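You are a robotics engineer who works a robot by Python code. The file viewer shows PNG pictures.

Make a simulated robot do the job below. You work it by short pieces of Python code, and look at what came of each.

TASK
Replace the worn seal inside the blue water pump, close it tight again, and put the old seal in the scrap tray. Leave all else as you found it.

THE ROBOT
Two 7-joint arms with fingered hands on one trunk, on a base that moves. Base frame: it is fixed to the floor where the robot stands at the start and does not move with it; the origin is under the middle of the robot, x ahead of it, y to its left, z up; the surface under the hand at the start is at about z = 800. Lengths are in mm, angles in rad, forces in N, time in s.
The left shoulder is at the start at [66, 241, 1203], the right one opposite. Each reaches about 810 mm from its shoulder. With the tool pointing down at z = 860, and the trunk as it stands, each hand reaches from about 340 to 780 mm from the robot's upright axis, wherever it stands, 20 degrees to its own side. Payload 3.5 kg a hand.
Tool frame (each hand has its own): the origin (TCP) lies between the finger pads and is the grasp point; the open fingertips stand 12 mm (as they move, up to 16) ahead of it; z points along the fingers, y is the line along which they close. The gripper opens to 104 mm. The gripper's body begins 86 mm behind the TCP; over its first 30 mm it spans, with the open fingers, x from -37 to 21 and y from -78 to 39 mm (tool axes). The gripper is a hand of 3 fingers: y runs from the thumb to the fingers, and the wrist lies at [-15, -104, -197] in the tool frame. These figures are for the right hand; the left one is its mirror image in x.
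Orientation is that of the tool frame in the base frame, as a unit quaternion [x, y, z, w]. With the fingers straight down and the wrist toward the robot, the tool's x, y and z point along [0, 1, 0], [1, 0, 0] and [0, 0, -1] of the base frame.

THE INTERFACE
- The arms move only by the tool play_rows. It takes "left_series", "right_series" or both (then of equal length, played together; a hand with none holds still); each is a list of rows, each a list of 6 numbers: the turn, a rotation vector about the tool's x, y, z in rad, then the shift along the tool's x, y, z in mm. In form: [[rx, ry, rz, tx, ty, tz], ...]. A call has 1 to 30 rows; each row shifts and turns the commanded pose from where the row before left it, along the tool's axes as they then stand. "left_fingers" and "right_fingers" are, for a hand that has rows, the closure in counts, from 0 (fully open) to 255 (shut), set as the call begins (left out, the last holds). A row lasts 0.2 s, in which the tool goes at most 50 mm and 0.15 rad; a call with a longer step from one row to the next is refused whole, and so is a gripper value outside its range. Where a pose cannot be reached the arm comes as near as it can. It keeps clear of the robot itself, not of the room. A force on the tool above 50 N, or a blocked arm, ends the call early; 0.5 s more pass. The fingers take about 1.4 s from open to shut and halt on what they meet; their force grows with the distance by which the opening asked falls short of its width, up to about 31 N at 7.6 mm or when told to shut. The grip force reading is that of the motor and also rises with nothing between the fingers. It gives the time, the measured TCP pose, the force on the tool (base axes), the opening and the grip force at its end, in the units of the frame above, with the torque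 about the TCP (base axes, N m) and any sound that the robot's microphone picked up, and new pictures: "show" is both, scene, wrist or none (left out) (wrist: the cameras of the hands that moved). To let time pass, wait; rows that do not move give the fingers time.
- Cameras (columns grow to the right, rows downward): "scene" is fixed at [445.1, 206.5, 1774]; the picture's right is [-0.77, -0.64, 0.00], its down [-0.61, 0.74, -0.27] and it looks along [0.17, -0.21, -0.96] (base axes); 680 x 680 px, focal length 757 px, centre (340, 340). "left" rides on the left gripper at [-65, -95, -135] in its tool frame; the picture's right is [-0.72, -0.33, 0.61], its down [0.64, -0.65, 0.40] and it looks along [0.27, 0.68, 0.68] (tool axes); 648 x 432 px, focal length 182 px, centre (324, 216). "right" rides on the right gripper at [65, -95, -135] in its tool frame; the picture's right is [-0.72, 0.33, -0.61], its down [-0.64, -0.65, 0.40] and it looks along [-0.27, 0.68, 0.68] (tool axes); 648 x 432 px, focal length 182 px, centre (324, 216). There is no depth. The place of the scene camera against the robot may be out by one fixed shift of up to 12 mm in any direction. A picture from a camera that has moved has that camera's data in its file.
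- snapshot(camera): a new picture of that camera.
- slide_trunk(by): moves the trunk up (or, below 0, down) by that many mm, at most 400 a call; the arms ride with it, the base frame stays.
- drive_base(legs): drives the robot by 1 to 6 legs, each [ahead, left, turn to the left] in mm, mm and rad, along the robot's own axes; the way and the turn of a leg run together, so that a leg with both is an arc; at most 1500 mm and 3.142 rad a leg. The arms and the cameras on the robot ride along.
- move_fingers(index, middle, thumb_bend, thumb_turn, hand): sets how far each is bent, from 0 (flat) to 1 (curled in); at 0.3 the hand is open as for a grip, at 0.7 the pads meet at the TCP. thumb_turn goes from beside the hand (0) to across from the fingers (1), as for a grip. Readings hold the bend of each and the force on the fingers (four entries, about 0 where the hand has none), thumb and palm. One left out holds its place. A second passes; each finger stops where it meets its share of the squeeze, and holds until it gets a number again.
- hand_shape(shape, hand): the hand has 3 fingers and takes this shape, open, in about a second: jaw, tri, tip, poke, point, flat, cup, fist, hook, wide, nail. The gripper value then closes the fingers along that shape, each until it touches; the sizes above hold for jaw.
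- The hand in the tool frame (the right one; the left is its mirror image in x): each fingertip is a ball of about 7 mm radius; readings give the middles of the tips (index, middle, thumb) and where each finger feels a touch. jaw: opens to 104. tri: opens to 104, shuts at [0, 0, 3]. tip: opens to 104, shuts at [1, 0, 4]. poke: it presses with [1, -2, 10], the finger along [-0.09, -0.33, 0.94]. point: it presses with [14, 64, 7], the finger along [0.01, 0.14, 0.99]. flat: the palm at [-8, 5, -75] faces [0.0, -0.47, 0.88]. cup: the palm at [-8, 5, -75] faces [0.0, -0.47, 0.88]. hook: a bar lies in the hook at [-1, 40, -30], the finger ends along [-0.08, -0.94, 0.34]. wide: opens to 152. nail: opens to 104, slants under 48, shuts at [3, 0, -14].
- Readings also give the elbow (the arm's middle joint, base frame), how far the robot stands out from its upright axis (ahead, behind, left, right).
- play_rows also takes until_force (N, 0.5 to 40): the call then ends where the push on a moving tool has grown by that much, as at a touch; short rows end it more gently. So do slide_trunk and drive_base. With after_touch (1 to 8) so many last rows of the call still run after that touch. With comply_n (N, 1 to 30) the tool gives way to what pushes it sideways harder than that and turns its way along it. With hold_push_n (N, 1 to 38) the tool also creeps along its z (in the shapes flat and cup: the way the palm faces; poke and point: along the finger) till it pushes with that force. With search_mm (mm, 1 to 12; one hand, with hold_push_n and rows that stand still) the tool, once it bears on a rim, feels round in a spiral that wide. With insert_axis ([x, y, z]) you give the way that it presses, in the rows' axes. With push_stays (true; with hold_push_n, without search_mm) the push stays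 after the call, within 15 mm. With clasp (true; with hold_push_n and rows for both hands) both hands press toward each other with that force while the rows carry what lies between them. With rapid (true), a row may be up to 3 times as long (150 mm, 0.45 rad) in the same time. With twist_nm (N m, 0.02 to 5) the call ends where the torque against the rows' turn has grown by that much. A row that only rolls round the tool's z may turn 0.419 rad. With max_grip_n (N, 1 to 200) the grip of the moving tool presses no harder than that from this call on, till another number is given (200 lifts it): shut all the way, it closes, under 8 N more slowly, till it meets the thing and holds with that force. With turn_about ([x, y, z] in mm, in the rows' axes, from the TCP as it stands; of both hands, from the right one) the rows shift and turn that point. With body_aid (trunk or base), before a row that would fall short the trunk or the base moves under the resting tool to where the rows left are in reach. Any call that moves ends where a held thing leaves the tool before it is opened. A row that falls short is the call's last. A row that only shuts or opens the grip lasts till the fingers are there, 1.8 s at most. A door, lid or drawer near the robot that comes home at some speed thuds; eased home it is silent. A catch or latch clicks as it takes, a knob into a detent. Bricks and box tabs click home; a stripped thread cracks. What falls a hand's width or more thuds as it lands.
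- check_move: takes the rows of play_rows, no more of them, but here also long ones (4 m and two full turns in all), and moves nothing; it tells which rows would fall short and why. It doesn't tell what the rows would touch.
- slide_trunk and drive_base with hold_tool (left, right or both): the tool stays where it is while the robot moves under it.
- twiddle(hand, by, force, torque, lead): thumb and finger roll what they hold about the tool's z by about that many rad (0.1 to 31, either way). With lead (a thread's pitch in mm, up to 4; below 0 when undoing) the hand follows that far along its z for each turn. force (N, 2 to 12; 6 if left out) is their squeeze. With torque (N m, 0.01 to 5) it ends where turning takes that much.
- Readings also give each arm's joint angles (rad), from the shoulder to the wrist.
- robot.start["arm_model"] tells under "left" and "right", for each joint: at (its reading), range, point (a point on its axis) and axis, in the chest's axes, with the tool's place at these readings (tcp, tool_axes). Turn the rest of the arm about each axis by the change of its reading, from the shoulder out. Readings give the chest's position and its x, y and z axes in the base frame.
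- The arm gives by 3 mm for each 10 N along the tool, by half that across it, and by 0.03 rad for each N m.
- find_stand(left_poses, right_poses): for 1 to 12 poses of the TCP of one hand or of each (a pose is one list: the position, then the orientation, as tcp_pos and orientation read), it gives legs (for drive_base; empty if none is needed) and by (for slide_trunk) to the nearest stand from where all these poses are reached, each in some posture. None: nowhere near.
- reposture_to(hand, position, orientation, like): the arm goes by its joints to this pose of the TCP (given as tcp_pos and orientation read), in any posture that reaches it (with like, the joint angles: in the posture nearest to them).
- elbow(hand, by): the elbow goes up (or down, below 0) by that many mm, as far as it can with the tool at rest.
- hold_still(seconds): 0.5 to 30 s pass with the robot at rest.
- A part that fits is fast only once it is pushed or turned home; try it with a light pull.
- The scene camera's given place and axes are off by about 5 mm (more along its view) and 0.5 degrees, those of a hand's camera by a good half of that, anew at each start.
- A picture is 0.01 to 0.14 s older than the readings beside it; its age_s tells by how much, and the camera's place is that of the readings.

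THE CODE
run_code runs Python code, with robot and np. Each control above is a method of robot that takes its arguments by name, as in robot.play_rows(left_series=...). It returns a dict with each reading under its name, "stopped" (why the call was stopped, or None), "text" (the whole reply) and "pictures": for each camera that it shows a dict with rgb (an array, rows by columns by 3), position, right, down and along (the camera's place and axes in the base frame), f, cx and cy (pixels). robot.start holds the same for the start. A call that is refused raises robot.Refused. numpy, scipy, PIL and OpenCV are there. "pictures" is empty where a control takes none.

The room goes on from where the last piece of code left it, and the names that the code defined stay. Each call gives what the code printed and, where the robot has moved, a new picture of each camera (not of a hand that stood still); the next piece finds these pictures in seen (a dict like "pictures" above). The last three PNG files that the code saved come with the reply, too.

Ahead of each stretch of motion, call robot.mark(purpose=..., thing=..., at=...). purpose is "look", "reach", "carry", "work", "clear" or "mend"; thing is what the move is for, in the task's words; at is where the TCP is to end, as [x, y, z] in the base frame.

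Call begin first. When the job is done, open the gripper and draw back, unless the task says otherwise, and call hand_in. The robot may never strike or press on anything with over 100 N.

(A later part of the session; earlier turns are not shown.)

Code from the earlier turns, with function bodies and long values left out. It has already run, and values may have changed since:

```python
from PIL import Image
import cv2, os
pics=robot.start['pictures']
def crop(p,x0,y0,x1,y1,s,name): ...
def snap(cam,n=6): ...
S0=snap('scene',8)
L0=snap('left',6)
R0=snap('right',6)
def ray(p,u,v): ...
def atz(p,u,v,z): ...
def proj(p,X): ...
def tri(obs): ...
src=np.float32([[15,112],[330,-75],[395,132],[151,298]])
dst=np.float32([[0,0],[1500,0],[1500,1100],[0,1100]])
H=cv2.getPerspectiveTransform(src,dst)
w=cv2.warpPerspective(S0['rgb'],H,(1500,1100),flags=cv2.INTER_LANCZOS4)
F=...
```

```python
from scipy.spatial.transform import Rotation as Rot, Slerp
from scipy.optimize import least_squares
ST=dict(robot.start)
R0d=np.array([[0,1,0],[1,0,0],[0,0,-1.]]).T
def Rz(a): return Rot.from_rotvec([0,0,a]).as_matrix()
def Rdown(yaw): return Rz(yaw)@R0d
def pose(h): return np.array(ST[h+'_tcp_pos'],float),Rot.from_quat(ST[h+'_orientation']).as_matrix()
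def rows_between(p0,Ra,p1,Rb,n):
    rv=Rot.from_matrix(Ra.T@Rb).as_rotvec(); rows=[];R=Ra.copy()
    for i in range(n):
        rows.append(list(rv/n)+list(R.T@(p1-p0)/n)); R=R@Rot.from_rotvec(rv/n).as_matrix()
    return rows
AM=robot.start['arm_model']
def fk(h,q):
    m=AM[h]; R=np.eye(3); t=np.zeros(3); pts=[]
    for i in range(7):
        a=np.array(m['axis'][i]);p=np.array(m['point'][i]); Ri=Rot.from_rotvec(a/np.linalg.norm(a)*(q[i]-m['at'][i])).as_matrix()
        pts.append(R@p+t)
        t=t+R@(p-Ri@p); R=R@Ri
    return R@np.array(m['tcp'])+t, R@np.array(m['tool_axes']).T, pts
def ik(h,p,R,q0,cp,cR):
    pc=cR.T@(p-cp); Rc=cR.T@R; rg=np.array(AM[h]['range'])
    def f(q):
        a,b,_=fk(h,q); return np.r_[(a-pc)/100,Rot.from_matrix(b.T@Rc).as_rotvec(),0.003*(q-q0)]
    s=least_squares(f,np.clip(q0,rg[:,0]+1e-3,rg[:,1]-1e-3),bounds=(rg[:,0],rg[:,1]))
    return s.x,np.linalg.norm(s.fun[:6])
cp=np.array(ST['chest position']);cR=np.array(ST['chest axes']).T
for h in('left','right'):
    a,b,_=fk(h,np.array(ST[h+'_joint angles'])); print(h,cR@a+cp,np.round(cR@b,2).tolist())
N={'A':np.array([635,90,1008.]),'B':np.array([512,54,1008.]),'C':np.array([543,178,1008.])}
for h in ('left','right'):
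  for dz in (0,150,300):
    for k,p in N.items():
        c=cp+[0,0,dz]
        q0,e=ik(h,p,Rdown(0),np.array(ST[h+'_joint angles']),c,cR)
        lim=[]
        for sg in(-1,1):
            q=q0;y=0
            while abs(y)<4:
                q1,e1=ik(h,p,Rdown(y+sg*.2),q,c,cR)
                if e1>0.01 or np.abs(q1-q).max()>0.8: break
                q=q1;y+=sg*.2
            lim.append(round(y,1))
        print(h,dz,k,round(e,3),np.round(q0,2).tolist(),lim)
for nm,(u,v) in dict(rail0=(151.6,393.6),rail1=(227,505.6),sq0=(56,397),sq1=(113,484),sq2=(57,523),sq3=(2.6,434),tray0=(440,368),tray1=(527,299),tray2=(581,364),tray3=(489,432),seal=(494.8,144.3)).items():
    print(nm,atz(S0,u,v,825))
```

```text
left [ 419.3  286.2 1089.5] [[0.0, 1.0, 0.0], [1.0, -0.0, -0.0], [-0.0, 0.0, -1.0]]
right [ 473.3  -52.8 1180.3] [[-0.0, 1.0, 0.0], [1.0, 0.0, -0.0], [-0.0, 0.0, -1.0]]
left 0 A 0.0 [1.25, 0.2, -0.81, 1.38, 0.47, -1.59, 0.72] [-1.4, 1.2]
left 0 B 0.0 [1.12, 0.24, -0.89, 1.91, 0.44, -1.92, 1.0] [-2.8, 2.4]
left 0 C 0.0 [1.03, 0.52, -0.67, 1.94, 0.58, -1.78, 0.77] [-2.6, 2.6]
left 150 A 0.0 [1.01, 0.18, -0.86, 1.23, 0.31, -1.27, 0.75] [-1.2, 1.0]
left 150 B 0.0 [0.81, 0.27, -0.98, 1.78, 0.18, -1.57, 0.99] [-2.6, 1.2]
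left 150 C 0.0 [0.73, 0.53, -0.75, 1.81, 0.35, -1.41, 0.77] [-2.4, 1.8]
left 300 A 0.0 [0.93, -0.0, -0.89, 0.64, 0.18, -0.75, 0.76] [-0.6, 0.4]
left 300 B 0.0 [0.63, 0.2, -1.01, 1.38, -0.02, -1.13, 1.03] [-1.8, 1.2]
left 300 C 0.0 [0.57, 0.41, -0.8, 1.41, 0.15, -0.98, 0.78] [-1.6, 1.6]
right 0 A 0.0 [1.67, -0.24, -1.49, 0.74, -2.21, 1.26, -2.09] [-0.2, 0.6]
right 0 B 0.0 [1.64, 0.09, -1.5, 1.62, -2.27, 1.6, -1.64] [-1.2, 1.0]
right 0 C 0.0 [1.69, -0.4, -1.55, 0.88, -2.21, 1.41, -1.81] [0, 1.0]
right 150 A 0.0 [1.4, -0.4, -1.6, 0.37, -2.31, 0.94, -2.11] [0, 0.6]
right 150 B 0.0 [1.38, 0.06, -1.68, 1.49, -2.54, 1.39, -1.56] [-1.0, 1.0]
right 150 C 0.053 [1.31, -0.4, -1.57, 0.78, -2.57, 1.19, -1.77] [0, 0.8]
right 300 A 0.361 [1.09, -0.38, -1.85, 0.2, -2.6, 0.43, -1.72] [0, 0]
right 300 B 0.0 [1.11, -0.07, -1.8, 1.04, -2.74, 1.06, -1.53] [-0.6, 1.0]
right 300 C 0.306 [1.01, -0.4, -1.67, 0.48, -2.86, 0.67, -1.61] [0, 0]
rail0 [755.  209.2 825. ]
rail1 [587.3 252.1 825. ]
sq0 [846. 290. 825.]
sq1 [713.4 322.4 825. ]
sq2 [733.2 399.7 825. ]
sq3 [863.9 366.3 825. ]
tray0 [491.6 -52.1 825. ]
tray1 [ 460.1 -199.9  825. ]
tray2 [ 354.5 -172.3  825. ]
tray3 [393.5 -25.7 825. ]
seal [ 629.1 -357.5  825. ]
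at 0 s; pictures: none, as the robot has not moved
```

```python
for k,(a,b) in dict(A=((283.3,328),(258.3,345.8)),B=((396.7,375.5),(371.7,393.8)),C=((296.3,449.7),(268.7,470))).items():
    pa,pb=atz(S0,*a,1022),atz(S0,*b,1022); d=pb-pa; print(k,(pa+pb)/2,np.linalg.norm(d),np.degrees(np.arctan2(d[1],d[0])))
LOG=[]
def upd(r,show=True):
    ST.update({k:v for k,v in r.items() if k not in('pictures',)})
    LOG.append({k:v for k,v in r.items() if k!='pictures'})
    return r
def rep(h,extra=True):
    p,R=pose(h); yaw=np.arctan2(R[1,1],R[0,1]); 
    s=f"t={ST['time_s']} {h} p={p.tolist()} yaw={yaw:.3f} zax={np.round(R[:,2],3).tolist()} F={ST[h+'_ft_force']} T={ST[h+'_ft_torque']} gap={ST[h+'_finger_gap']} gf={ST[h+'_finger_force']} stop={ST['stopped']}"
    if extra: s+=f"\n   tips={ST[h+'_fingertips']} ff={ST[h+'_finger forces']} q={ST[h+'_joint angles']}"
    print(s)
def path_rows(h,way,vmax=35,wmax=0.13,start=None,ease=True):
    """way: list of (pos,R); smooth path through the waypoints"""
    p,R=start if start is not None else pose(h)
    P=[p]+[np.array(w[0],float) for w in way]; Rs=[R]+[w[1] for w in way]
    seg=[max(np.linalg.norm(P[i+1]-P[i])/vmax,Rot.from_matrix(Rs[i].T@Rs[i+1]).magnitude()/wmax,1e-6) for i in range(len(way))]
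    T=np.r_[0,np.cumsum(seg)]; sl=Slerp(T,Rot.from_matrix(np.array(Rs)))
    tot=T[-1]
    if ease and tot>1.5:
        n=int(np.ceil(tot+1.3)); w=np.ones(n); w[0]=0.5; w[-1]=0.35
        if n>4: w[-2]=0.8
        ts=np.cumsum(w)/w.sum()*tot
    else:
        n=max(1,int(np.ceil(tot))); ts=np.arange(1,n+1)/n*tot
    ts=np.minimum(ts,tot); rows=[];pp,RR=p,R
    for t in ts:
        q=np.array([np.interp(t,T,[x[j] for x in P]) for j in range(3)]); Q=sl(t).as_matrix()
        rows.append([float(x) for x in np.r_[Rot.from_matrix(RR.T@Q).as_rotvec(),RR.T@(q-pp)]]); pp,RR=q,Q
    return rows
def play(h,rows,fingers=None,**kw):
    a={h+'_series':rows}
    if fingers is not None: a[h+'_fingers']=int(round(fingers))
    return upd(robot.play_rows(**a,**kw))
def go(h,way,fingers=None,vmax=35,wmax=0.13,**kw):
    return play(h,path_rows(h,way,vmax,wmax),fingers,**kw)
robot.mark(purpose='reach',thing='wing nut (near left)',at=[543,178,1012])
r=upd(robot.hand_shape(shape='tip',hand='left')); print(r['text'])
r=go('left',[([541,180,1055],Rdown(-0.25))],fingers=150); print(r['text'])
```

```text
A [ 636.8   86.7 1022. ] 31.76294809600697 76.59148657204088
B [ 515.    51.4 1022. ] 31.936128783467222 76.03942286110029
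C [ 545.   174.7 1022. ] 33.45961744762555 76.16494598368638
time_s: 0.9
left_tcp_pos: [419.2, 285.2, 1089.7]
left_orientation: [0.708, 0.707, -0.001, 0.0]
left_ft_force: [-0.3, -0.2, -0.3]
left_ft_torque: [-0.01, 0.01, 0.0]
left_finger_gap: 103.1
left_finger_force: 0.1
left_shape: tip
left_bend: [0.31, 0.9, 0.3, 0.97]
left_finger forces: [0.1, 0.0, 0.0, 0.1, 0.0, 0.1]
left_fingertips: [[-1.4, 57.7, 3.3], [9.5, -3.4, -42.1], [-0.2, -59.0, 1.8]]
left_joint angles: [0.908, 0.897, -0.22, 2.381, 1.047, -2.005, 0.815]
left_elbow: [220.4, 468.5, 1086.8]
right_tcp_pos: [473.6, -52.9, 1180.7]
right_orientation: [0.707, 0.707, -0.001, 0.0]
right_ft_force: [0.1, 0.3, 0.3]
right_ft_torque: [-0.03, -0.03, 0.0]
right_finger_gap: 103.6
right_finger_force: 0.1
right_shape: jaw
right_bend: [0.3, 0.3, 0.3, 0.97]
right_finger forces: [0.0, 0.0, 0.0, 0.0, 0.0, 0.1]
right_fingertips: [[6.2, 58.4, 2.9], [-11.0, 59.8, 3.7], [-0.7, -59.6, 1.2]]
right_joint angles: [1.902, 0.377, -1.201, 1.876, -1.918, 1.868, -1.772]
right_elbow: [350.2, -329.2, 1269.7]
trunk travel left (down, up): [-300.0, 454.0]
robot x, y, heading: [0.8, 2.6, -0.004]
stands out: [549.0, 240.0, 549.0, 391.0]
chest position: [45.9, 0.3, 1205.8]
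chest axes: [[0.9919, 0.0, -0.1273], [0.0, 1.0, 0.0], [0.1273, 0.0, 0.9919]]
time_s: 2.8
left_tcp_pos: [540.3, 181.8, 1054.6]
left_orientation: [0.789, 0.614, 0.002, -0.001]
left_ft_force: [0.3, -0.1, 0.1]
left_ft_torque: [-0.01, -0.01, -0.01]
left_finger_gap: 43.3
left_finger_force: 0.1
left_shape: tip
left_bend: [0.54, 0.93, 0.53, 1.0]
left_finger forces: [0.0, 0.1, 0.1, 0.0, 0.0, 0.1]
left_fingertips: [[-0.6, 27.6, 3.2], [8.3, -4.1, -46.7], [-0.4, -28.7, 2.9]]
left_joint angles: [1.22, 0.661, -0.764, 1.92, 0.895, -1.648, 0.637]
left_elbow: [296.7, 409.2, 1104.9]
right_tcp_pos: [473.6, -52.9, 1180.8]
right_orientation: [0.707, 0.707, -0.001, 0.0]
right_ft_force: [0.2, 0.1, 0.3]
right_ft_torque: [0.02, 0.02, -0.02]
right_finger_gap: 103.6
right_finger_force: 0.0
right_shape: jaw
right_bend: [0.3, 0.3, 0.3, 0.97]
right_finger forces: [0.0, 0.0, 0.0, 0.1, 0.1, 0.0]
right_fingertips: [[6.2, 58.4, 2.9], [-11.0, 59.8, 3.7], [-0.7, -59.6, 1.2]]
right_joint angles: [1.902, 0.377, -1.201, 1.876, -1.918, 1.868, -1.772]
right_elbow: [346.6, -326.5, 1273.0]
left joints allow a turn about the tool's z of: [2.269, -2.793]
trunk travel left (down, up): [-300.0, 454.0]
robot x, y, heading: [0.8, 2.6, -0.004]
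stands out: [591.0, 240.0, 486.0, 391.0]
chest position: [46.0, 0.2, 1205.7]
chest axes: [[0.9918, 0.0, -0.1274], [0.0, 1.0, 0.0], [0.1274, 0.0, 0.9918]]
at 3 s; pictures: scene, left
```

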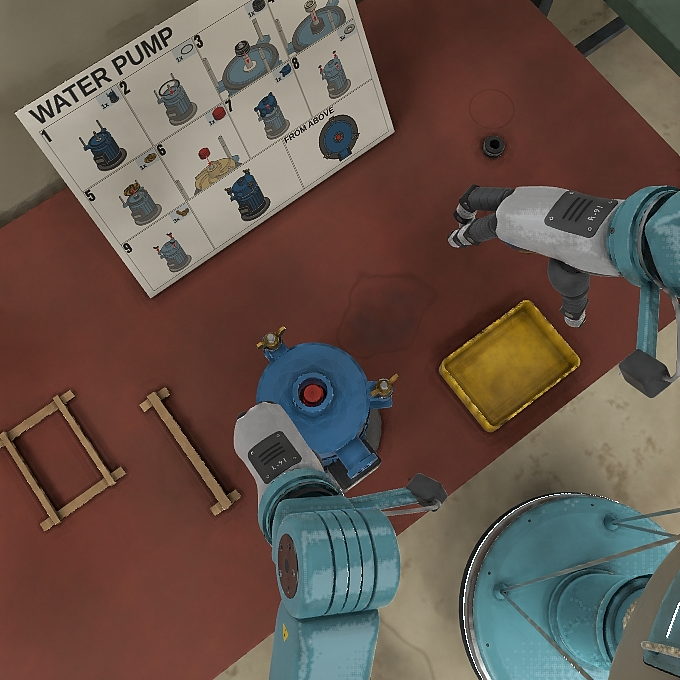

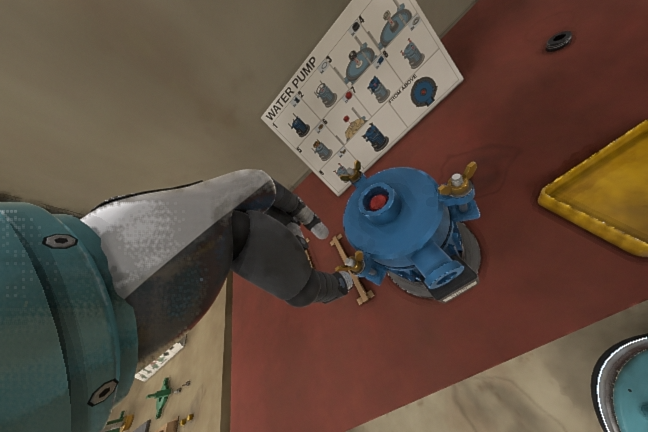

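```python
def snap(cam,n=4):
    acc=None
    for i in range(n):
        r=robot.snapshot(camera=cam)
        p=r['pictures'][cam]
        acc=p['rgb'].astype(float) if acc is None else acc+p['rgb']
    q=dict(p); q['rgb']=np.clip(acc/n+0.5,0,255).astype(np.uint8); q['cam']=cam
    if cam!='scene': q['pose']=pose(cam); q['tips']=np.array(ST[cam+'_fingertips'])
    return q
from PIL import ImageDraw
def view(p,x0,y0,x1,y1,s,name,pts=(),gain=1.3,grid=10):
    im=Image.fromarray(np.clip(p['rgb'].astype(float)*gain,0,255).astype(np.uint8)).crop((x0,y0,x1,y1)).resize((int((x1-x0)*s),int((y1-y0)*s)),Image.BICUBIC)
    d=ImageDraw.Draw(im)
    if grid:
        for x in range(-(-x0//grid)*grid,x1,grid): d.line([((x-x0)*s,0),((x-x0)*s,8)],fill='yellow'); d.text(((x-x0)*s+2,8),str(x),fill='yellow')
        for y in range(-(-y0//grid)*grid,y1,grid): d.line([(0,(y-y0)*s),(8,(y-y0)*s)],fill='yellow'); d.text((10,(y-y0)*s-5),str(y),fill='yellow')
    for X in pts:
        u,v=proj(p,X) if len(X)==3 else X; u=(u-x0)*s;v=(v-y0)*s
        d.ellipse([u-2,v-2,u+2,v+2],fill=(0,255,0))
    if name: im.save(name)
    return im
def tipsW(h):
    p,R=pose(h); return [p+R@np.array(t) for t in ST[h+'_fingertips']]
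L1=snap('left',6)
L0['pose']=(np.array(robot.start['left_tcp_pos']),Rot.from_quat(robot.start['left_orientation']).as_matrix())
R0['pose']=(np.array(robot.start['right_tcp_pos']),Rot.from_quat(robot.start['right_orientation']).as_matrix())
print({k:np.round(v,4).tolist() for k,v in L1.items() if k in('position','right','down','along')})
for P in(L0,L1):
    p,R=P['pose']; print(R.T@(P['position']-p),np.round(R.T@P['right'],4).tolist(),np.round(R.T@P['along'],4).tolist())
view(L1,290,200,400,310,11,'a.png',tipsW('left'))
view(L1,330,145,490,305,8,'b.png')
```

```text
{'position': [431.4, 141.7, 1188.4], 'right': [-0.4907, -0.6134, -0.6187], 'down': [-0.4737, 0.7838, -0.4014], 'along': [0.7313, 0.096, -0.6753]}
[ -63.4  -95.9 -134.1] [-0.7175, -0.3255, 0.6158] [0.271, 0.6839, 0.6775]
[ -65.   -95.6 -134.2] [-0.7178, -0.3255, 0.6153] [0.2697, 0.6847, 0.6771]
at 3 s; pictures: a.png, b.png
```

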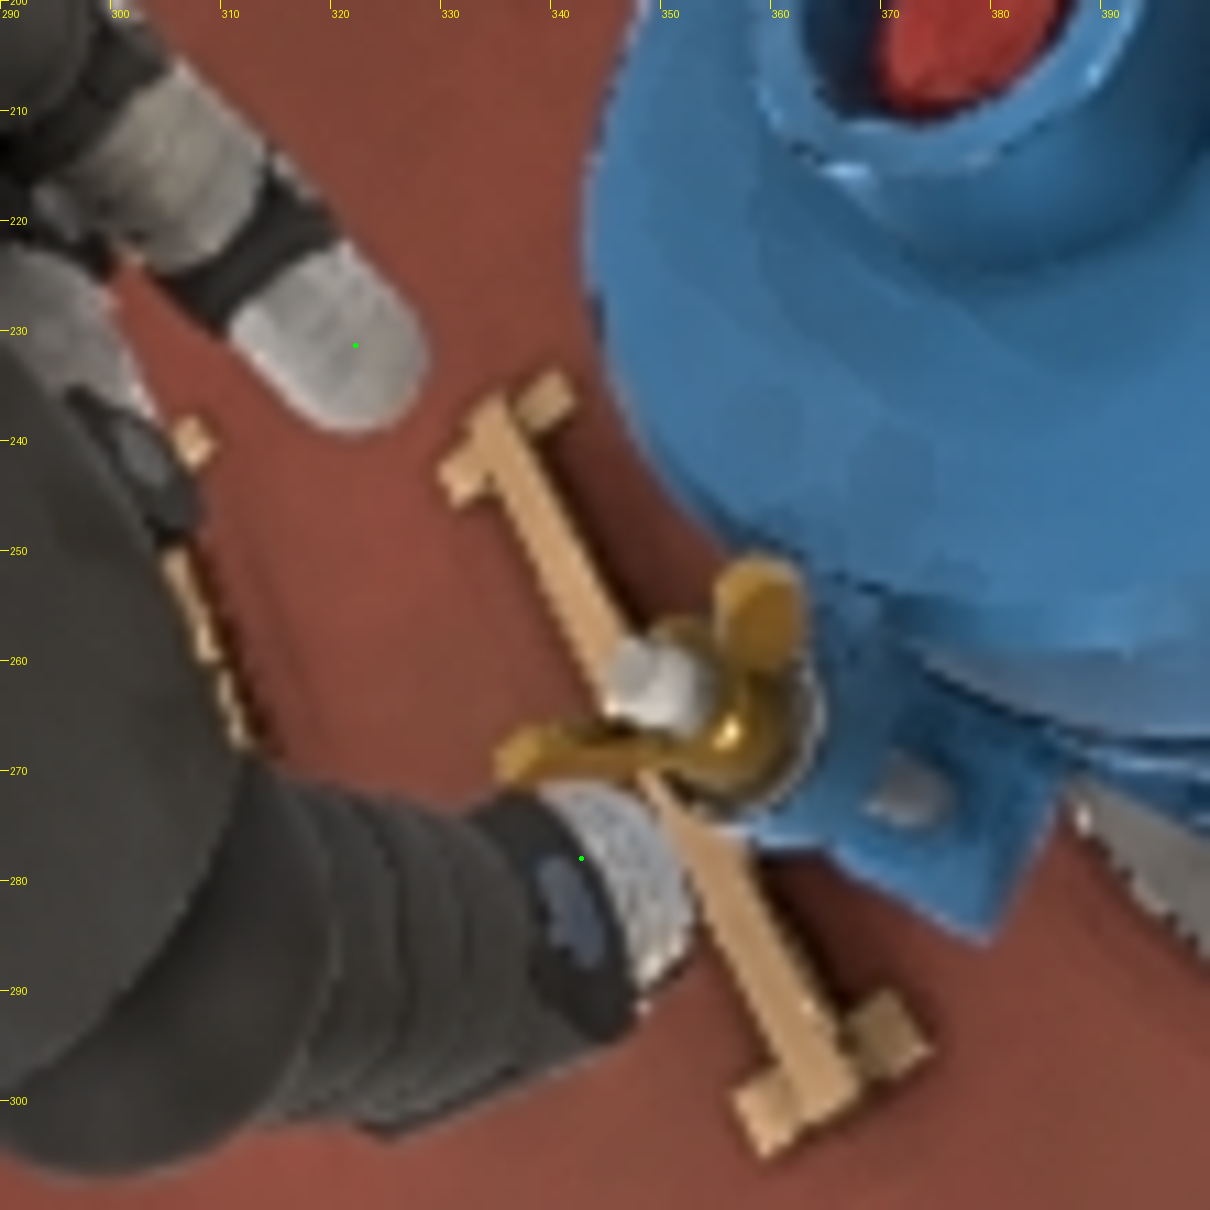

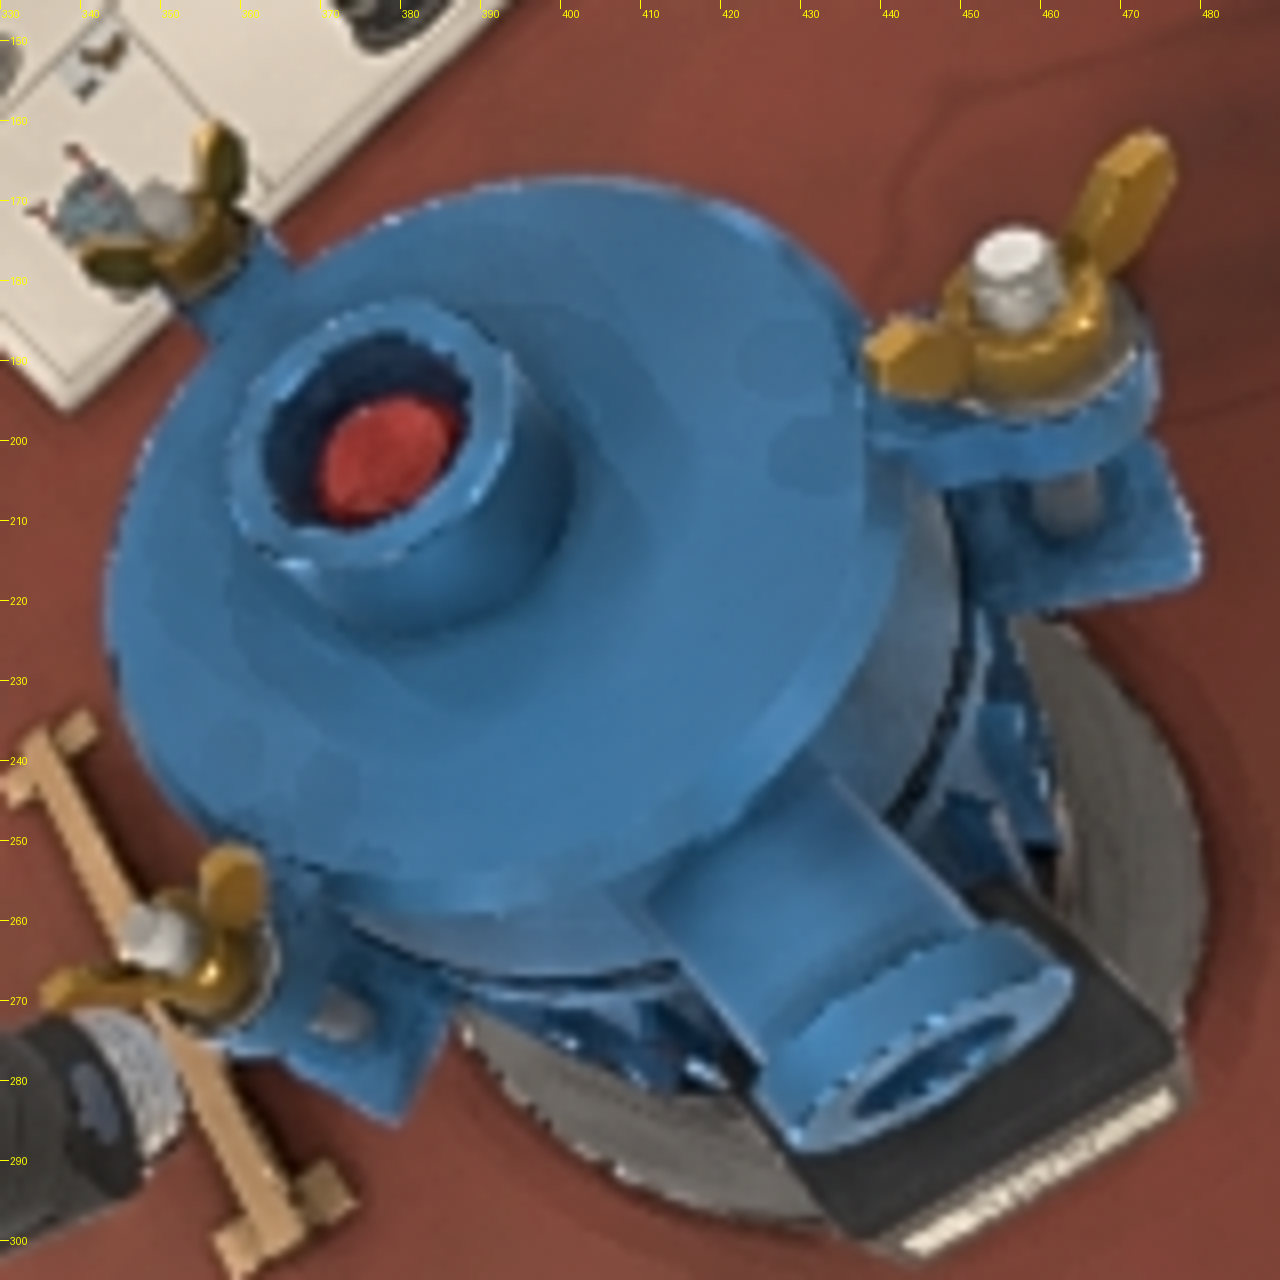

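```python
OBS=[]  # (pic, name, u, v, sigma)
def ob(p,**kw):
    for k,v in kw.items(): OBS.append((p,k,v[0],v[1],v[2] if len(v)>2 else 0.6))
S0['cam']='scene';L0['cam']='left';R0['cam']='right'
ob(S0,A=(270.5,336.7),B=(384,384.7),C=(282.5,460),boss=(312.9,392.2),cardBL=(151,298),cardBR=(395,132),cardTL=(15,112),r0=(165.6,387.2),r1=(144.4,412.2),r2=(241,495.2),r3=(215.8,515.8))
ob(L0,A=(392.6,97.3,.8),B=(476.8,93.6),C=(380.2,158.8),boss=(411.5,115.6),cardBL=(371.4,144.8),cardBR=(527.4,31.4),cardTL=(314.8,55.4),r0=(367.6,175.6),r2=(388,220.6),r3=(373.2,228))
ob(R0,A=(243.6,163.8),B=(213.2,217.4),C=(153.8,149.8),boss=(207.6,174.0),cardBL=(256,165.6),cardBR=(330.6,256),cardTL=(322.6,102.4))
ob(L1,A=(349.4,169.6,.8),B=(456.5,176.5),C=(347.3,260.9),boss=(376.5,199.1),cardBL=(338.5,196.3),cardBR=(464.3,80,1),cardTL=(261.3,118.3,1),r0=(340.4,233.6),r1=(331.8,246),r2=(374.8,295.2),r3=(359.6,305.2))
TIPOBS=[(L1,0,321.8,231.8),(L1,2,344,280)]
CAL={c:np.zeros(6) for c in('scene','left','right')}
def corr(p,c=None):
    c=CAL[p['cam']] if c is None else c
    M=np.array([p['right'],p['down'],p['along']]).T
    M2=M@Rot.from_rotvec(c[3:]).as_matrix(); q=dict(p)
    q['position']=p['position']+M@c[:3]; q['right'],q['down'],q['along']=M2.T
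    return q
KNOWN={}
def BA(verbose=True):
    names=sorted({o[1] for o in OBS}); X0=[]
    for n in names:
        o=[(corr(p),u,v) for p,k,u,v,s in OBS if k==n]; X0.append(tri(o)[0] if len(o)>1 else KNOWN[n][0])
    cams=list(CAL)
    def f(x):
        C={c:x[6*i:6*i+6] for i,c in enumerate(cams)}; X=x[18:].reshape(-1,3); res=[]; cache={}
        for p,k,u,v,s in OBS:
            if id(p) not in cache: cache[id(p)]=corr(p,C[p['cam']])
            res+=list((proj(cache[id(p)],X[names.index(k)])-[u,v])/s)
        for p,i,u,v in TIPOBS:
            t,R=p['pose']; res+=list((proj(corr(p,C[p['cam']]),t+R@p['tips'][i])-[u,v])/1.2)
        for k,(P,sg) in KNOWN.items():
            if k in names: res+=list((X[names.index(k)]-P)/sg)
        res+=list(C['scene'][:3]/8)+list(C['scene'][3:]/0.008)
        for c in('left','right'): res+=list(C[c][:3]/2.2)+list(C[c][3:]/0.004)
        return np.array(res)
    s=least_squares(f,np.r_[np.concatenate([CAL[c] for c in cams]),np.ravel(X0)],loss='soft_l1',x_scale='jac')
    for i,c in enumerate(cams): CAL[c]=s.x[6*i:6*i+6]
    X=dict(zip(names,s.x[18:].reshape(-1,3)))
    if verbose:
        for c in cams: print(c,np.round(CAL[c][:3],1),np.round(np.degrees(CAL[c][3:]),2).tolist())
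        for k,v in X.items(): print(k,v)
        print('rms',np.sqrt(np.mean(s.fun**2)),'worst',[(OBS[i//2][0]['cam'],OBS[i//2][1],round(s.fun[i],1)) for i in np.argsort(-np.abs(s.fun[:2*len(OBS)]))[:5]])
    return X
LM=BA()
print([np.linalg.norm(LM[k][:2]-LM['boss'][:2]) for k in 'ABC'])
def circ(c,r,z,n=28): return [np.array([c[0]+r*np.cos(a),c[1]+r*np.sin(a),z]) for a in np.linspace(0,2*np.pi,n,endpoint=False)]
B_=LM['B'];zt=B_[2]
pts=circ(B_,4,zt,12)+circ(B_,8,zt-10,16)+circ(B_,10,zt-18,20)+circ(LM['boss'],20,LM['boss'][2])+circ(LM['boss'],54,LM['boss'][2]-20,50)
view(corr(L1),420,150,495,225,14,'a.png',pts)
view(corr(L0),445,75,505,150,14,'b.png',pts)
view(corr(S0),250,320,405,480,7,'c.png',pts)
```

```text
scene [-0.2  5.6 -2.7] [-0.19, -0.08, -0.25]
left [ 0.8 -1.3  2.8] [-0.15, -0.43, -0.13]
right [-1.1  0.1 -1. ] [-0.1, -0.1, -0.01]
A [ 632.6   94.4 1021.4]
B [ 510.5   58.6 1022.1]
C [ 540.3  182.  1021.8]
boss [ 560.3  111.3 1025.4]
cardBL [844.2 124.  812.9]
cardBR [ 749.8 -281.2  811.4]
cardTL [ 988.5   89.7 1071.6]
r0 [744.7 200.3 814.8]
r1 [743.9 241.5 812.3]
r2 [578.6 240.3 810.2]
r3 [585.6 278.8 814.4]
rms 0.49611529607596616 worst [('right', 'boss', np.float64(2.1)), ('left', 'C', np.float64(1.2)), ('left', 'B', np.float64(0.9)), ('left', 'boss', np.float64(-0.9)), ('left', 'B', np.float64(-0.8))]
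[np.float64(74.29396878061029), np.float64(72.54468546196927), np.float64(73.4247153427277)]
at 3 s; pictures: a.png, b.png, c.png
```

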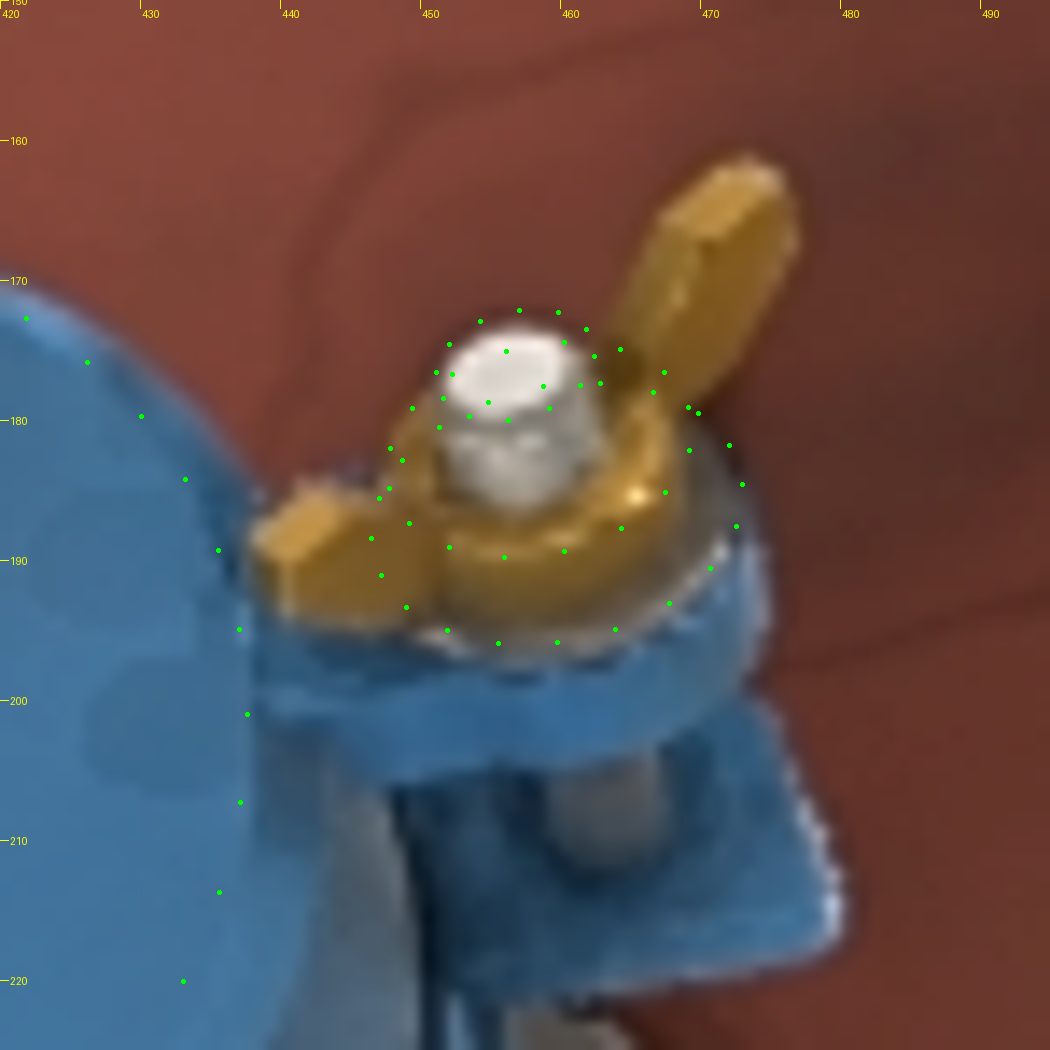

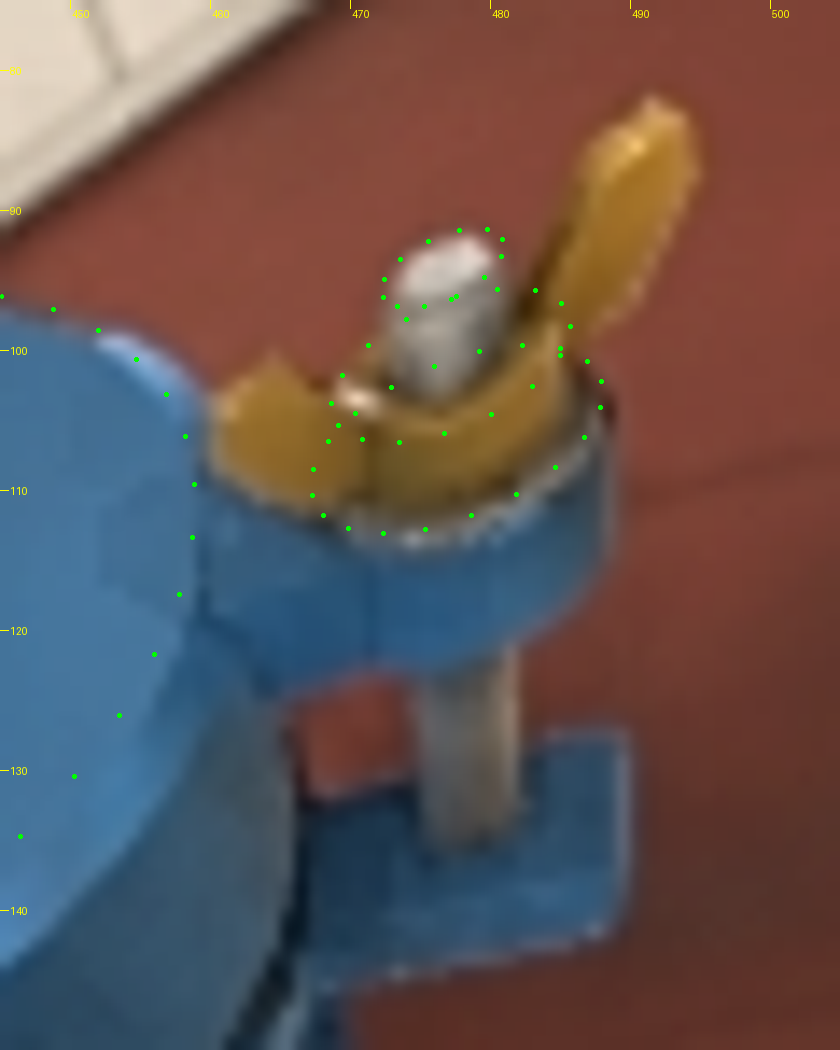

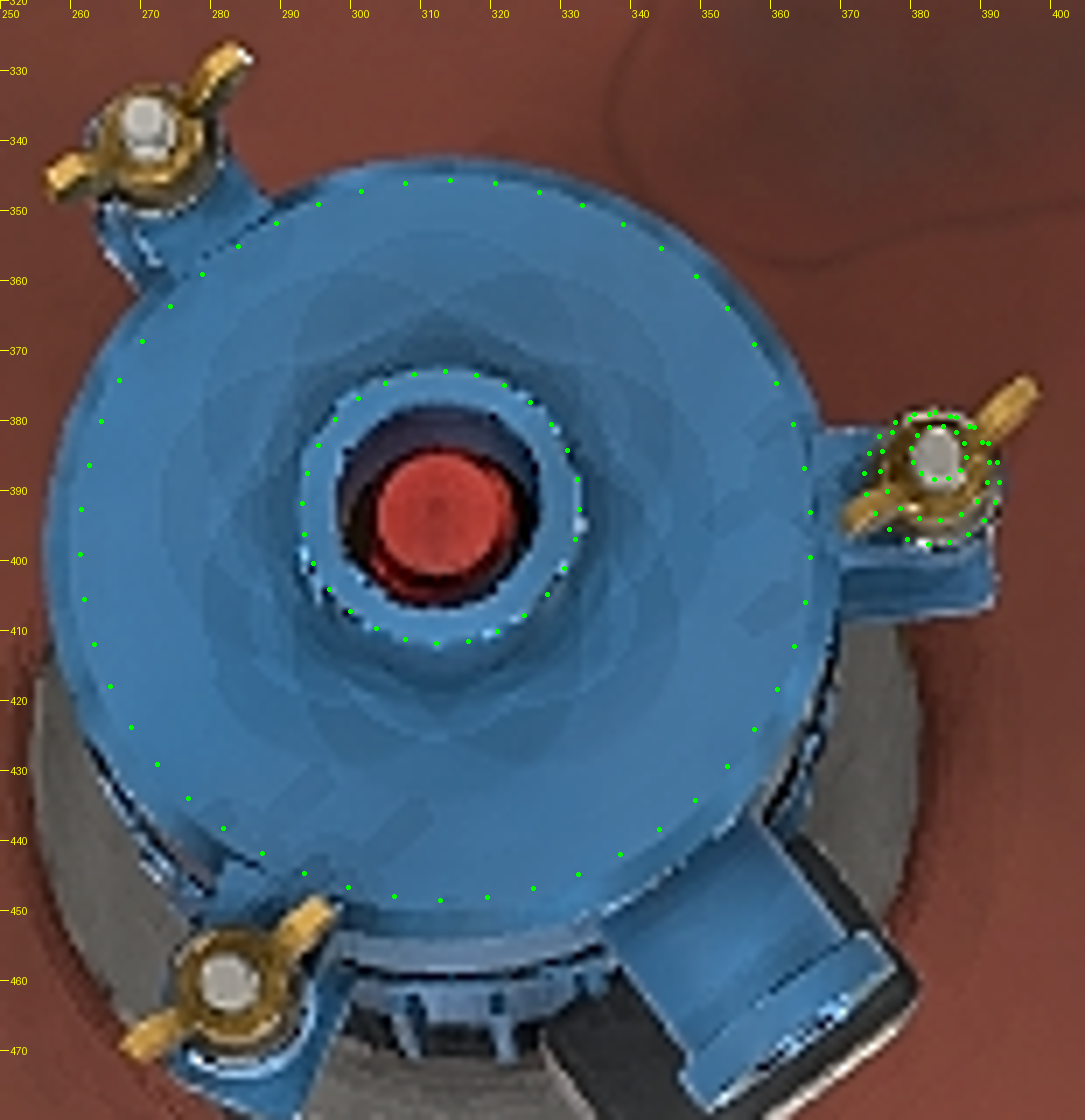

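```python
PAIRS={'left':[],'right':[]}
def camM(p): return np.array([p['right'],p['down'],p['along']]).T
def addpair(h,p,ps):
    t,R=ps; e=(R.T@(p['position']-t),R.T@camM(p))
    if not any(np.allclose(e[0],x[0],atol=0.15) for x in PAIRS[h]): PAIRS[h].append(e)
addpair('left',L0,L0['pose']);addpair('left',L1,L1['pose']);addpair('right',R0,R0['pose'])
def mount(h):
    return np.mean([e[0] for e in PAIRS[h]],0),Rot.from_matrix(np.array([e[1] for e in PAIRS[h]])).mean().as_matrix()
def cpose(h,p=None):
    if p is None:
        p=robot.snapshot(camera=h)['pictures'][h]; addpair(h,p,pose(h))
    m,M=mount(h); R=Rot.from_matrix(camM(p)@M.T).as_matrix()
    return p['position']-R@m,R
def yawof(R): return np.arctan2(R[1,1],R[0,1])
def go(h,way,fingers=None,vmax=35,wmax=0.13,ease=True,**kw):
    return play(h,path_rows(h,way,vmax,wmax,start=cpose(h),ease=ease),fingers,**kw)
def rc(h):
    p,R=cpose(h); print('  cam-pose',p,round(yawof(R),3),np.round(R[:,2],3).tolist())
rc('left')
r=go('left',[([540.4,181.8,1013.2],Rdown(-0.24))],fingers=175,vmax=14); rep('left'); rc('left')
L2=snap('left')
r=play('left',[[0]*6],fingers=255,max_grip_n=8); print(r['text'][:700]); rc('left')
L3=snap('left')
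a=view(corr(L2),295,215,375,295,9,None,tipsW('left')[:0]); b=view(corr(L3),295,215,375,295,9,None,tipsW('left'))
def side(ims,name):
    W=sum(i.width for i in ims);Hh=max(i.height for i in ims);o=Image.new('RGB',(W,Hh));x=0
    for i in ims:o.paste(i,(x,0));x+=i.width
    o.save(name)
side([a,b],'a.png')
```

```text
cam-pose [ 540.3  180.9 1054.7] -0.249 [0.002, 0.003, -1.0]
t=4.3 left p=[541.6, 182.0, 1011.9] yaw=-0.238 zax=[-0.002, -0.001, -1.0] F=[0.0, -0.4, 0.1] T=[-0.01, -0.02, 0.04] gap=33.3 gf=0.0 stop=None
   tips=[[-0.4, 23.8, 4.4], [8.3, -4.1, -46.7], [-0.6, -23.9, 3.1]] ff=[0.1, 0.0, 0.1, 0.0, 0.0, 0.0] q=[1.124, 0.681, -0.785, 1.925, 0.834, -1.564, 0.642]
  cam-pose [ 542.3  182.3 1013.2] -0.238 [-0.003, -0.003, -1.0]
time_s: 6.4
left_tcp_pos: [541.6, 181.7, 1015.8]
left_orientation: [0.786, 0.618, 0.0, 0.001]
left_ft_force: [-0.9, -1.2, 3.6]
left_mean force: [-0.38, -0.03, 0.65]
left_ft_torque: [0.01, 0.03, -0.01]
left_finger_gap: 10.9
left_finger_force: 6.4
left_shape: tip
left_bend: [0.68, 0.95, 0.67, 1.0]
left_finger forces: [4.1, 0.0, 0.0, 0.0, 0.7, 0.0]
left_fingertips: [[-3.1, 11.0, 3.1], [8.1, -2.6, -51.0], [-1.6, -6.7, 1.8]]
left_touch: [[0.5, 7.9, 5.0], -, [0.9, -0.4, 3.1]]
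left_joint angles: [1.127, 0.679, -0.784, 1.927, 0.836, -1.567, 0.644]
left_elbow: [288.0, 413.5, 1087.3]
right_tcp_pos: [473.0, -54.0, 1180.6]
right_orientation: [0.707, 0.707, -0.001, 0.0]
right_ft_force: [-0.3, -0.6, -0.5]
  cam-pose [ 540.3  181.1 1015.2] -0.239 [-0.001, -0.004, -1.0]
at 6 s; pictures: scene, left, a.png
```

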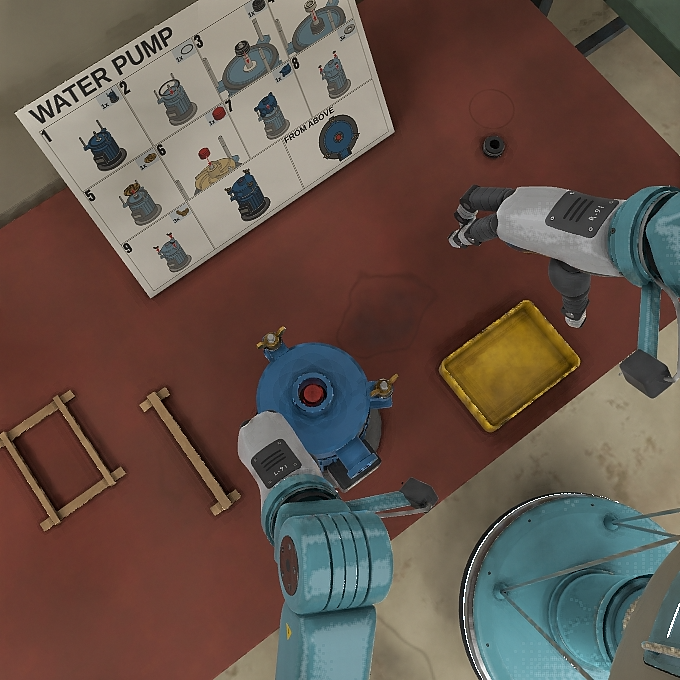

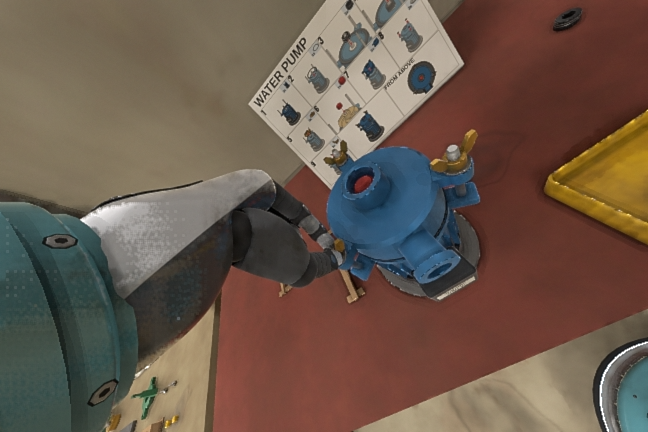

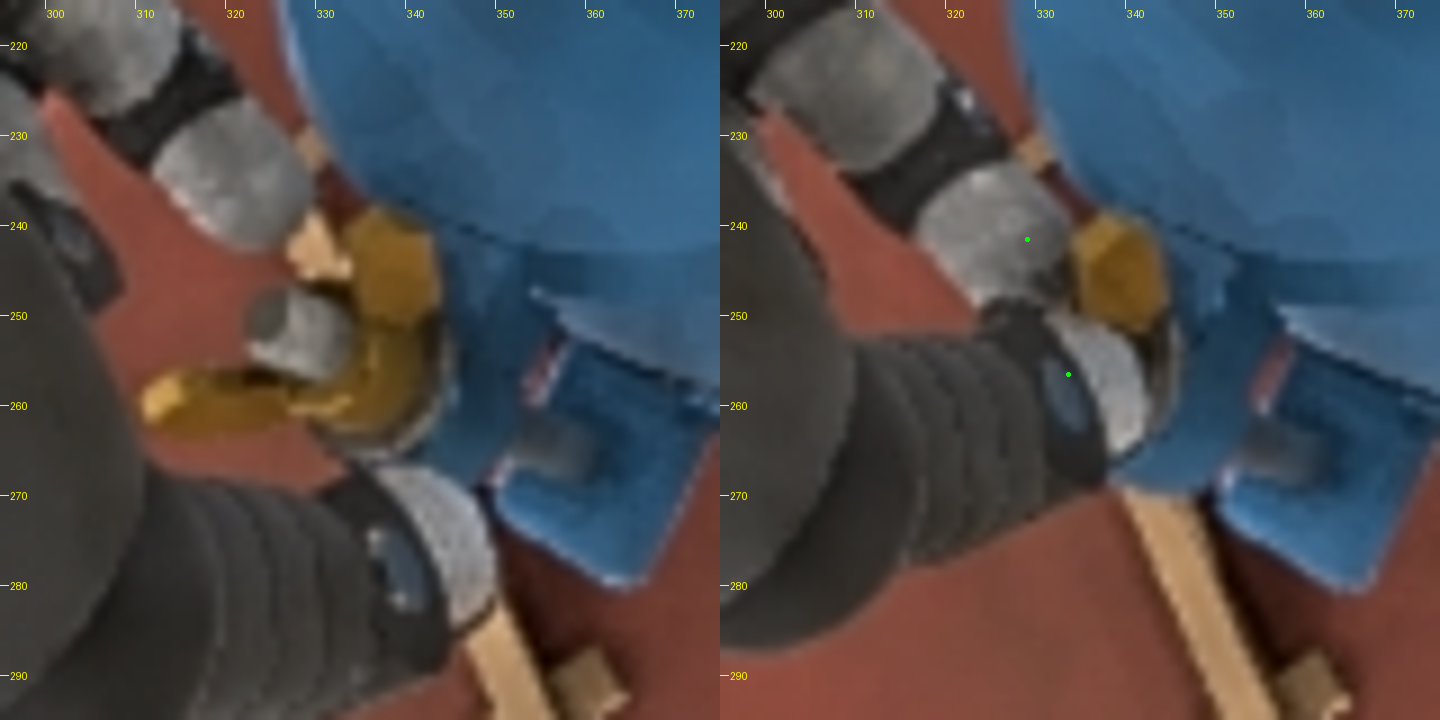

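```python
L4=snap('left')
view(corr(L2),320,125,490,300,7,'a.png',[LM[k] for k in('A','B','C','boss','cardBL')])
side([view(corr(L2),305,225,360,285,13,None,[LM['C']]),view(corr(L4),305,225,360,285,13,None,[LM['C']]+tipsW('left'))],'b.png')
for P in (L1,L2,L3,L4): print(P['position'],P['pose'][0],cpose('left',P)[0])
r=robot.snapshot(camera='left'); print(r.keys()); print(r['text'])
```

```text
[ 431.4  141.7 1188.4] [ 540.3  181.8 1054.6] [ 540.4  180.9 1054.2]
[ 435.   143.1 1148.5] [ 541.6  182.  1011.9] [ 542.8  182.5 1013.4]
[ 432.3  142.  1150.3] [ 541.6  181.7 1015.8] [ 540.3  181.1 1015.2]
[ 432.3  142.  1150.3] [ 541.6  181.7 1015.8] [ 540.3  181.1 1015.2]
dict_keys(['stopped', 'text', 'taken', 'pictures'])
taken
at 6 s; pictures: a.png, b.png
```

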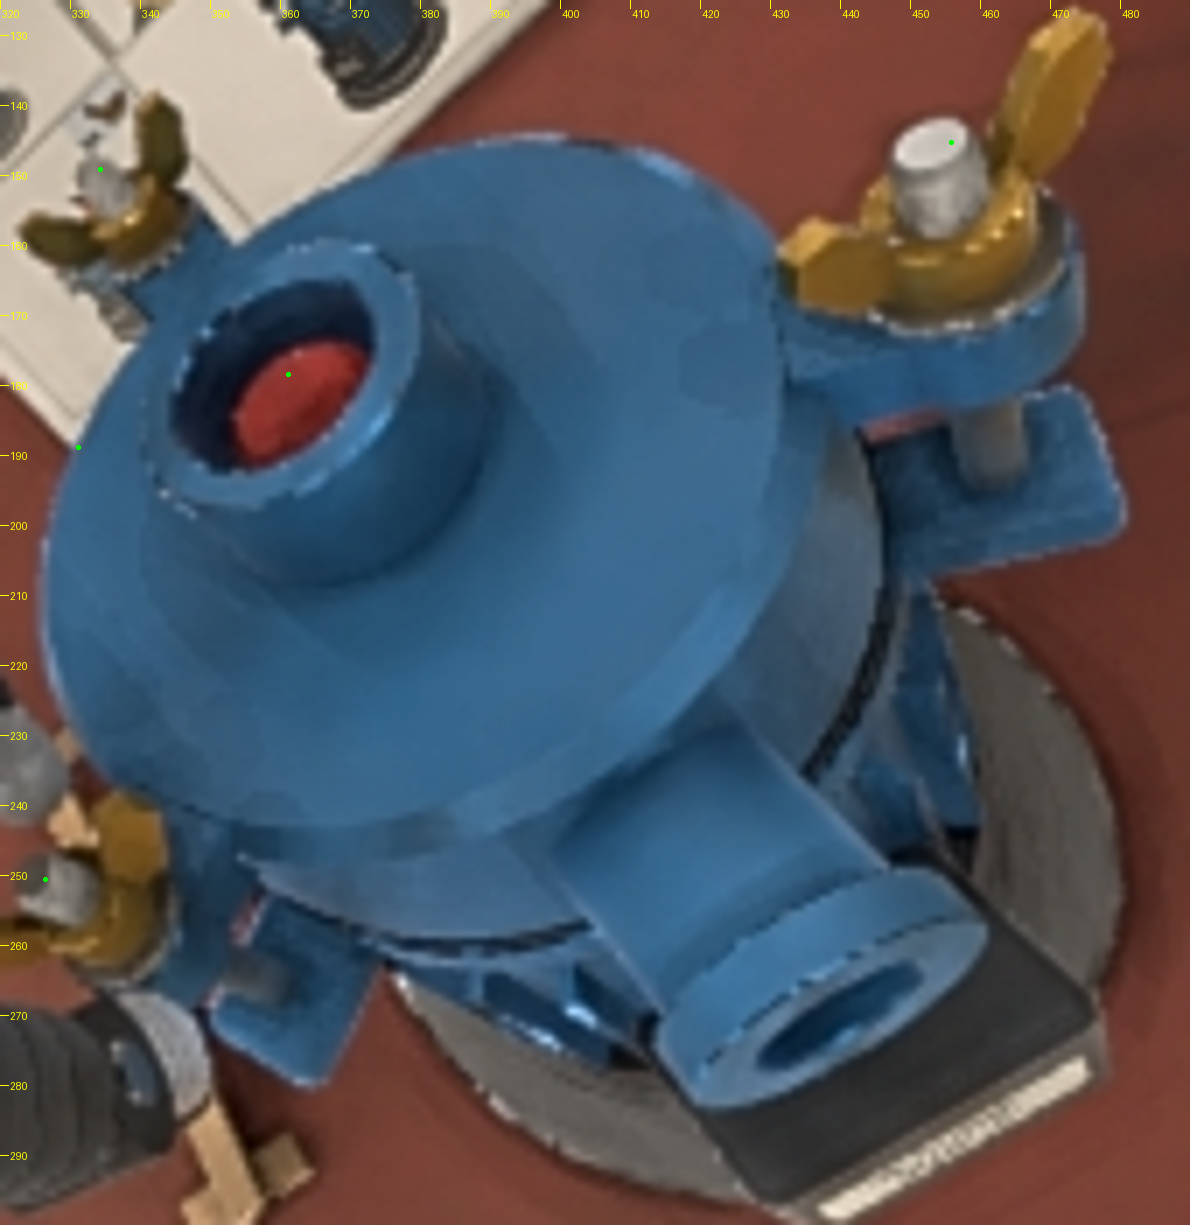

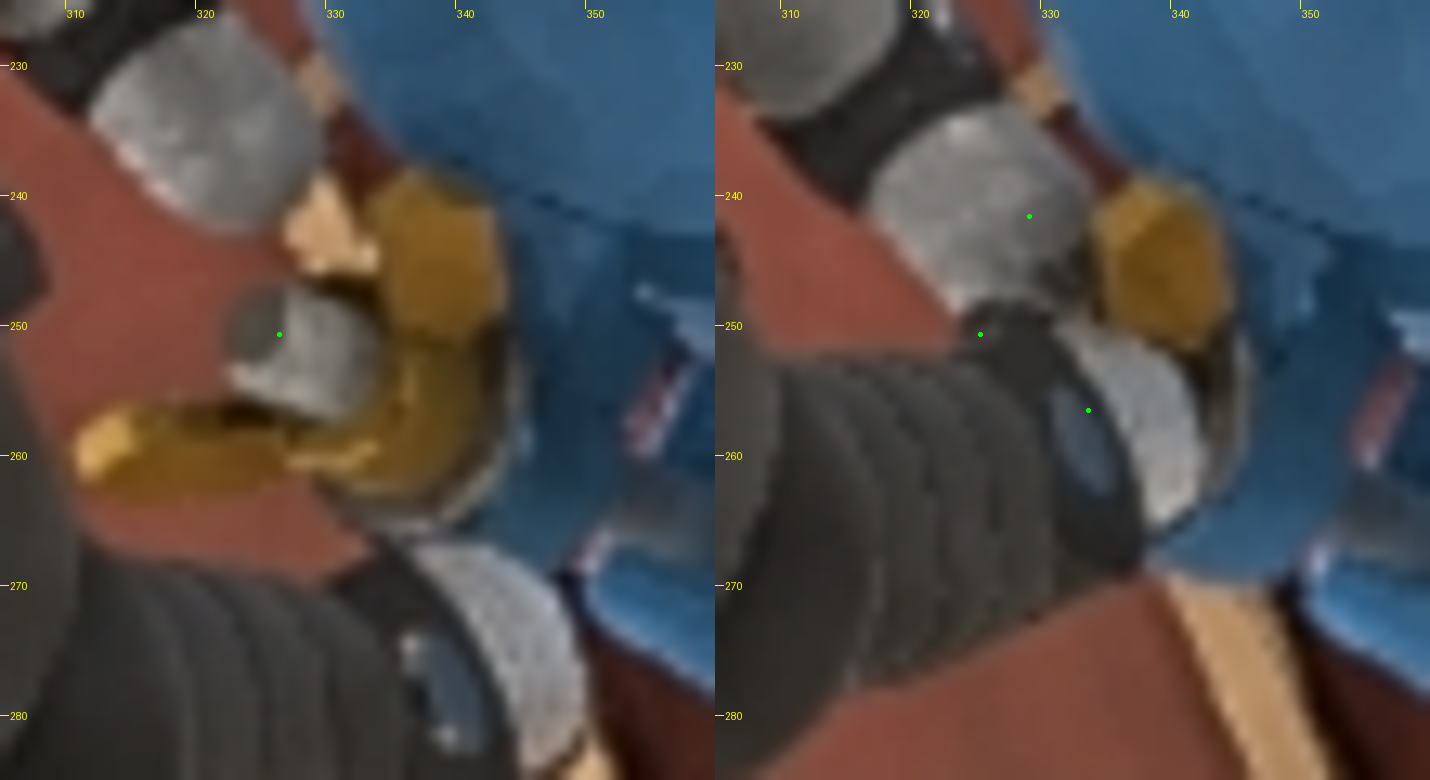

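```python
L0['tips']=np.array([[-6,58.6,3],[11.2,59.4,3.7],[0,-59.4,1.9]]);R0['tips']=np.array([[6.1,58.7,3],[-11,59.4,3.8],[-0.3,-59.7,1.7]])
def sphere_outline(p,X,r,n=24):
    d=X-p['position'];D=np.linalg.norm(d);d/=D;a=np.cross(d,[0,0,1.]);a/=np.linalg.norm(a);b=np.cross(d,a)
    return [X-d*r*r/D+r*np.sqrt(1-r*r/D/D)*(a*np.cos(t)+b*np.sin(t)) for t in np.linspace(0,2*np.pi,n,endpoint=False)]
def tipdots(P,cam=None,r=7.2):
    t,R=P['pose'];q=corr(P);o=[]
    for x in P['tips']: o+=sphere_outline(q,t+R@x,r)+[t+R@x]
    return o
for P in(L0,R0): P['pose']=cpose(P['cam'],P)
side([view(corr(L0),285,185,335,235,14,None,tipdots(L0),gain=1.6),view(corr(L0),335,295,385,345,14,None,tipdots(L0),gain=1.6)],'a.png')
side([view(corr(R0),315,185,365,235,14,None,tipdots(R0),gain=1.6),view(corr(R0),265,295,315,345,14,None,tipdots(R0),gain=1.6)],'b.png')
for P in(L1,L2,L4): P['pose']=cpose(P['cam'],P)
side([view(corr(P),305,215,360,295,9,None,tipdots(P),gain=1.5) for P in(L1,L2,L4)],'c.png')
```

```text
at 6 s; pictures: a.png, b.png, c.png
```

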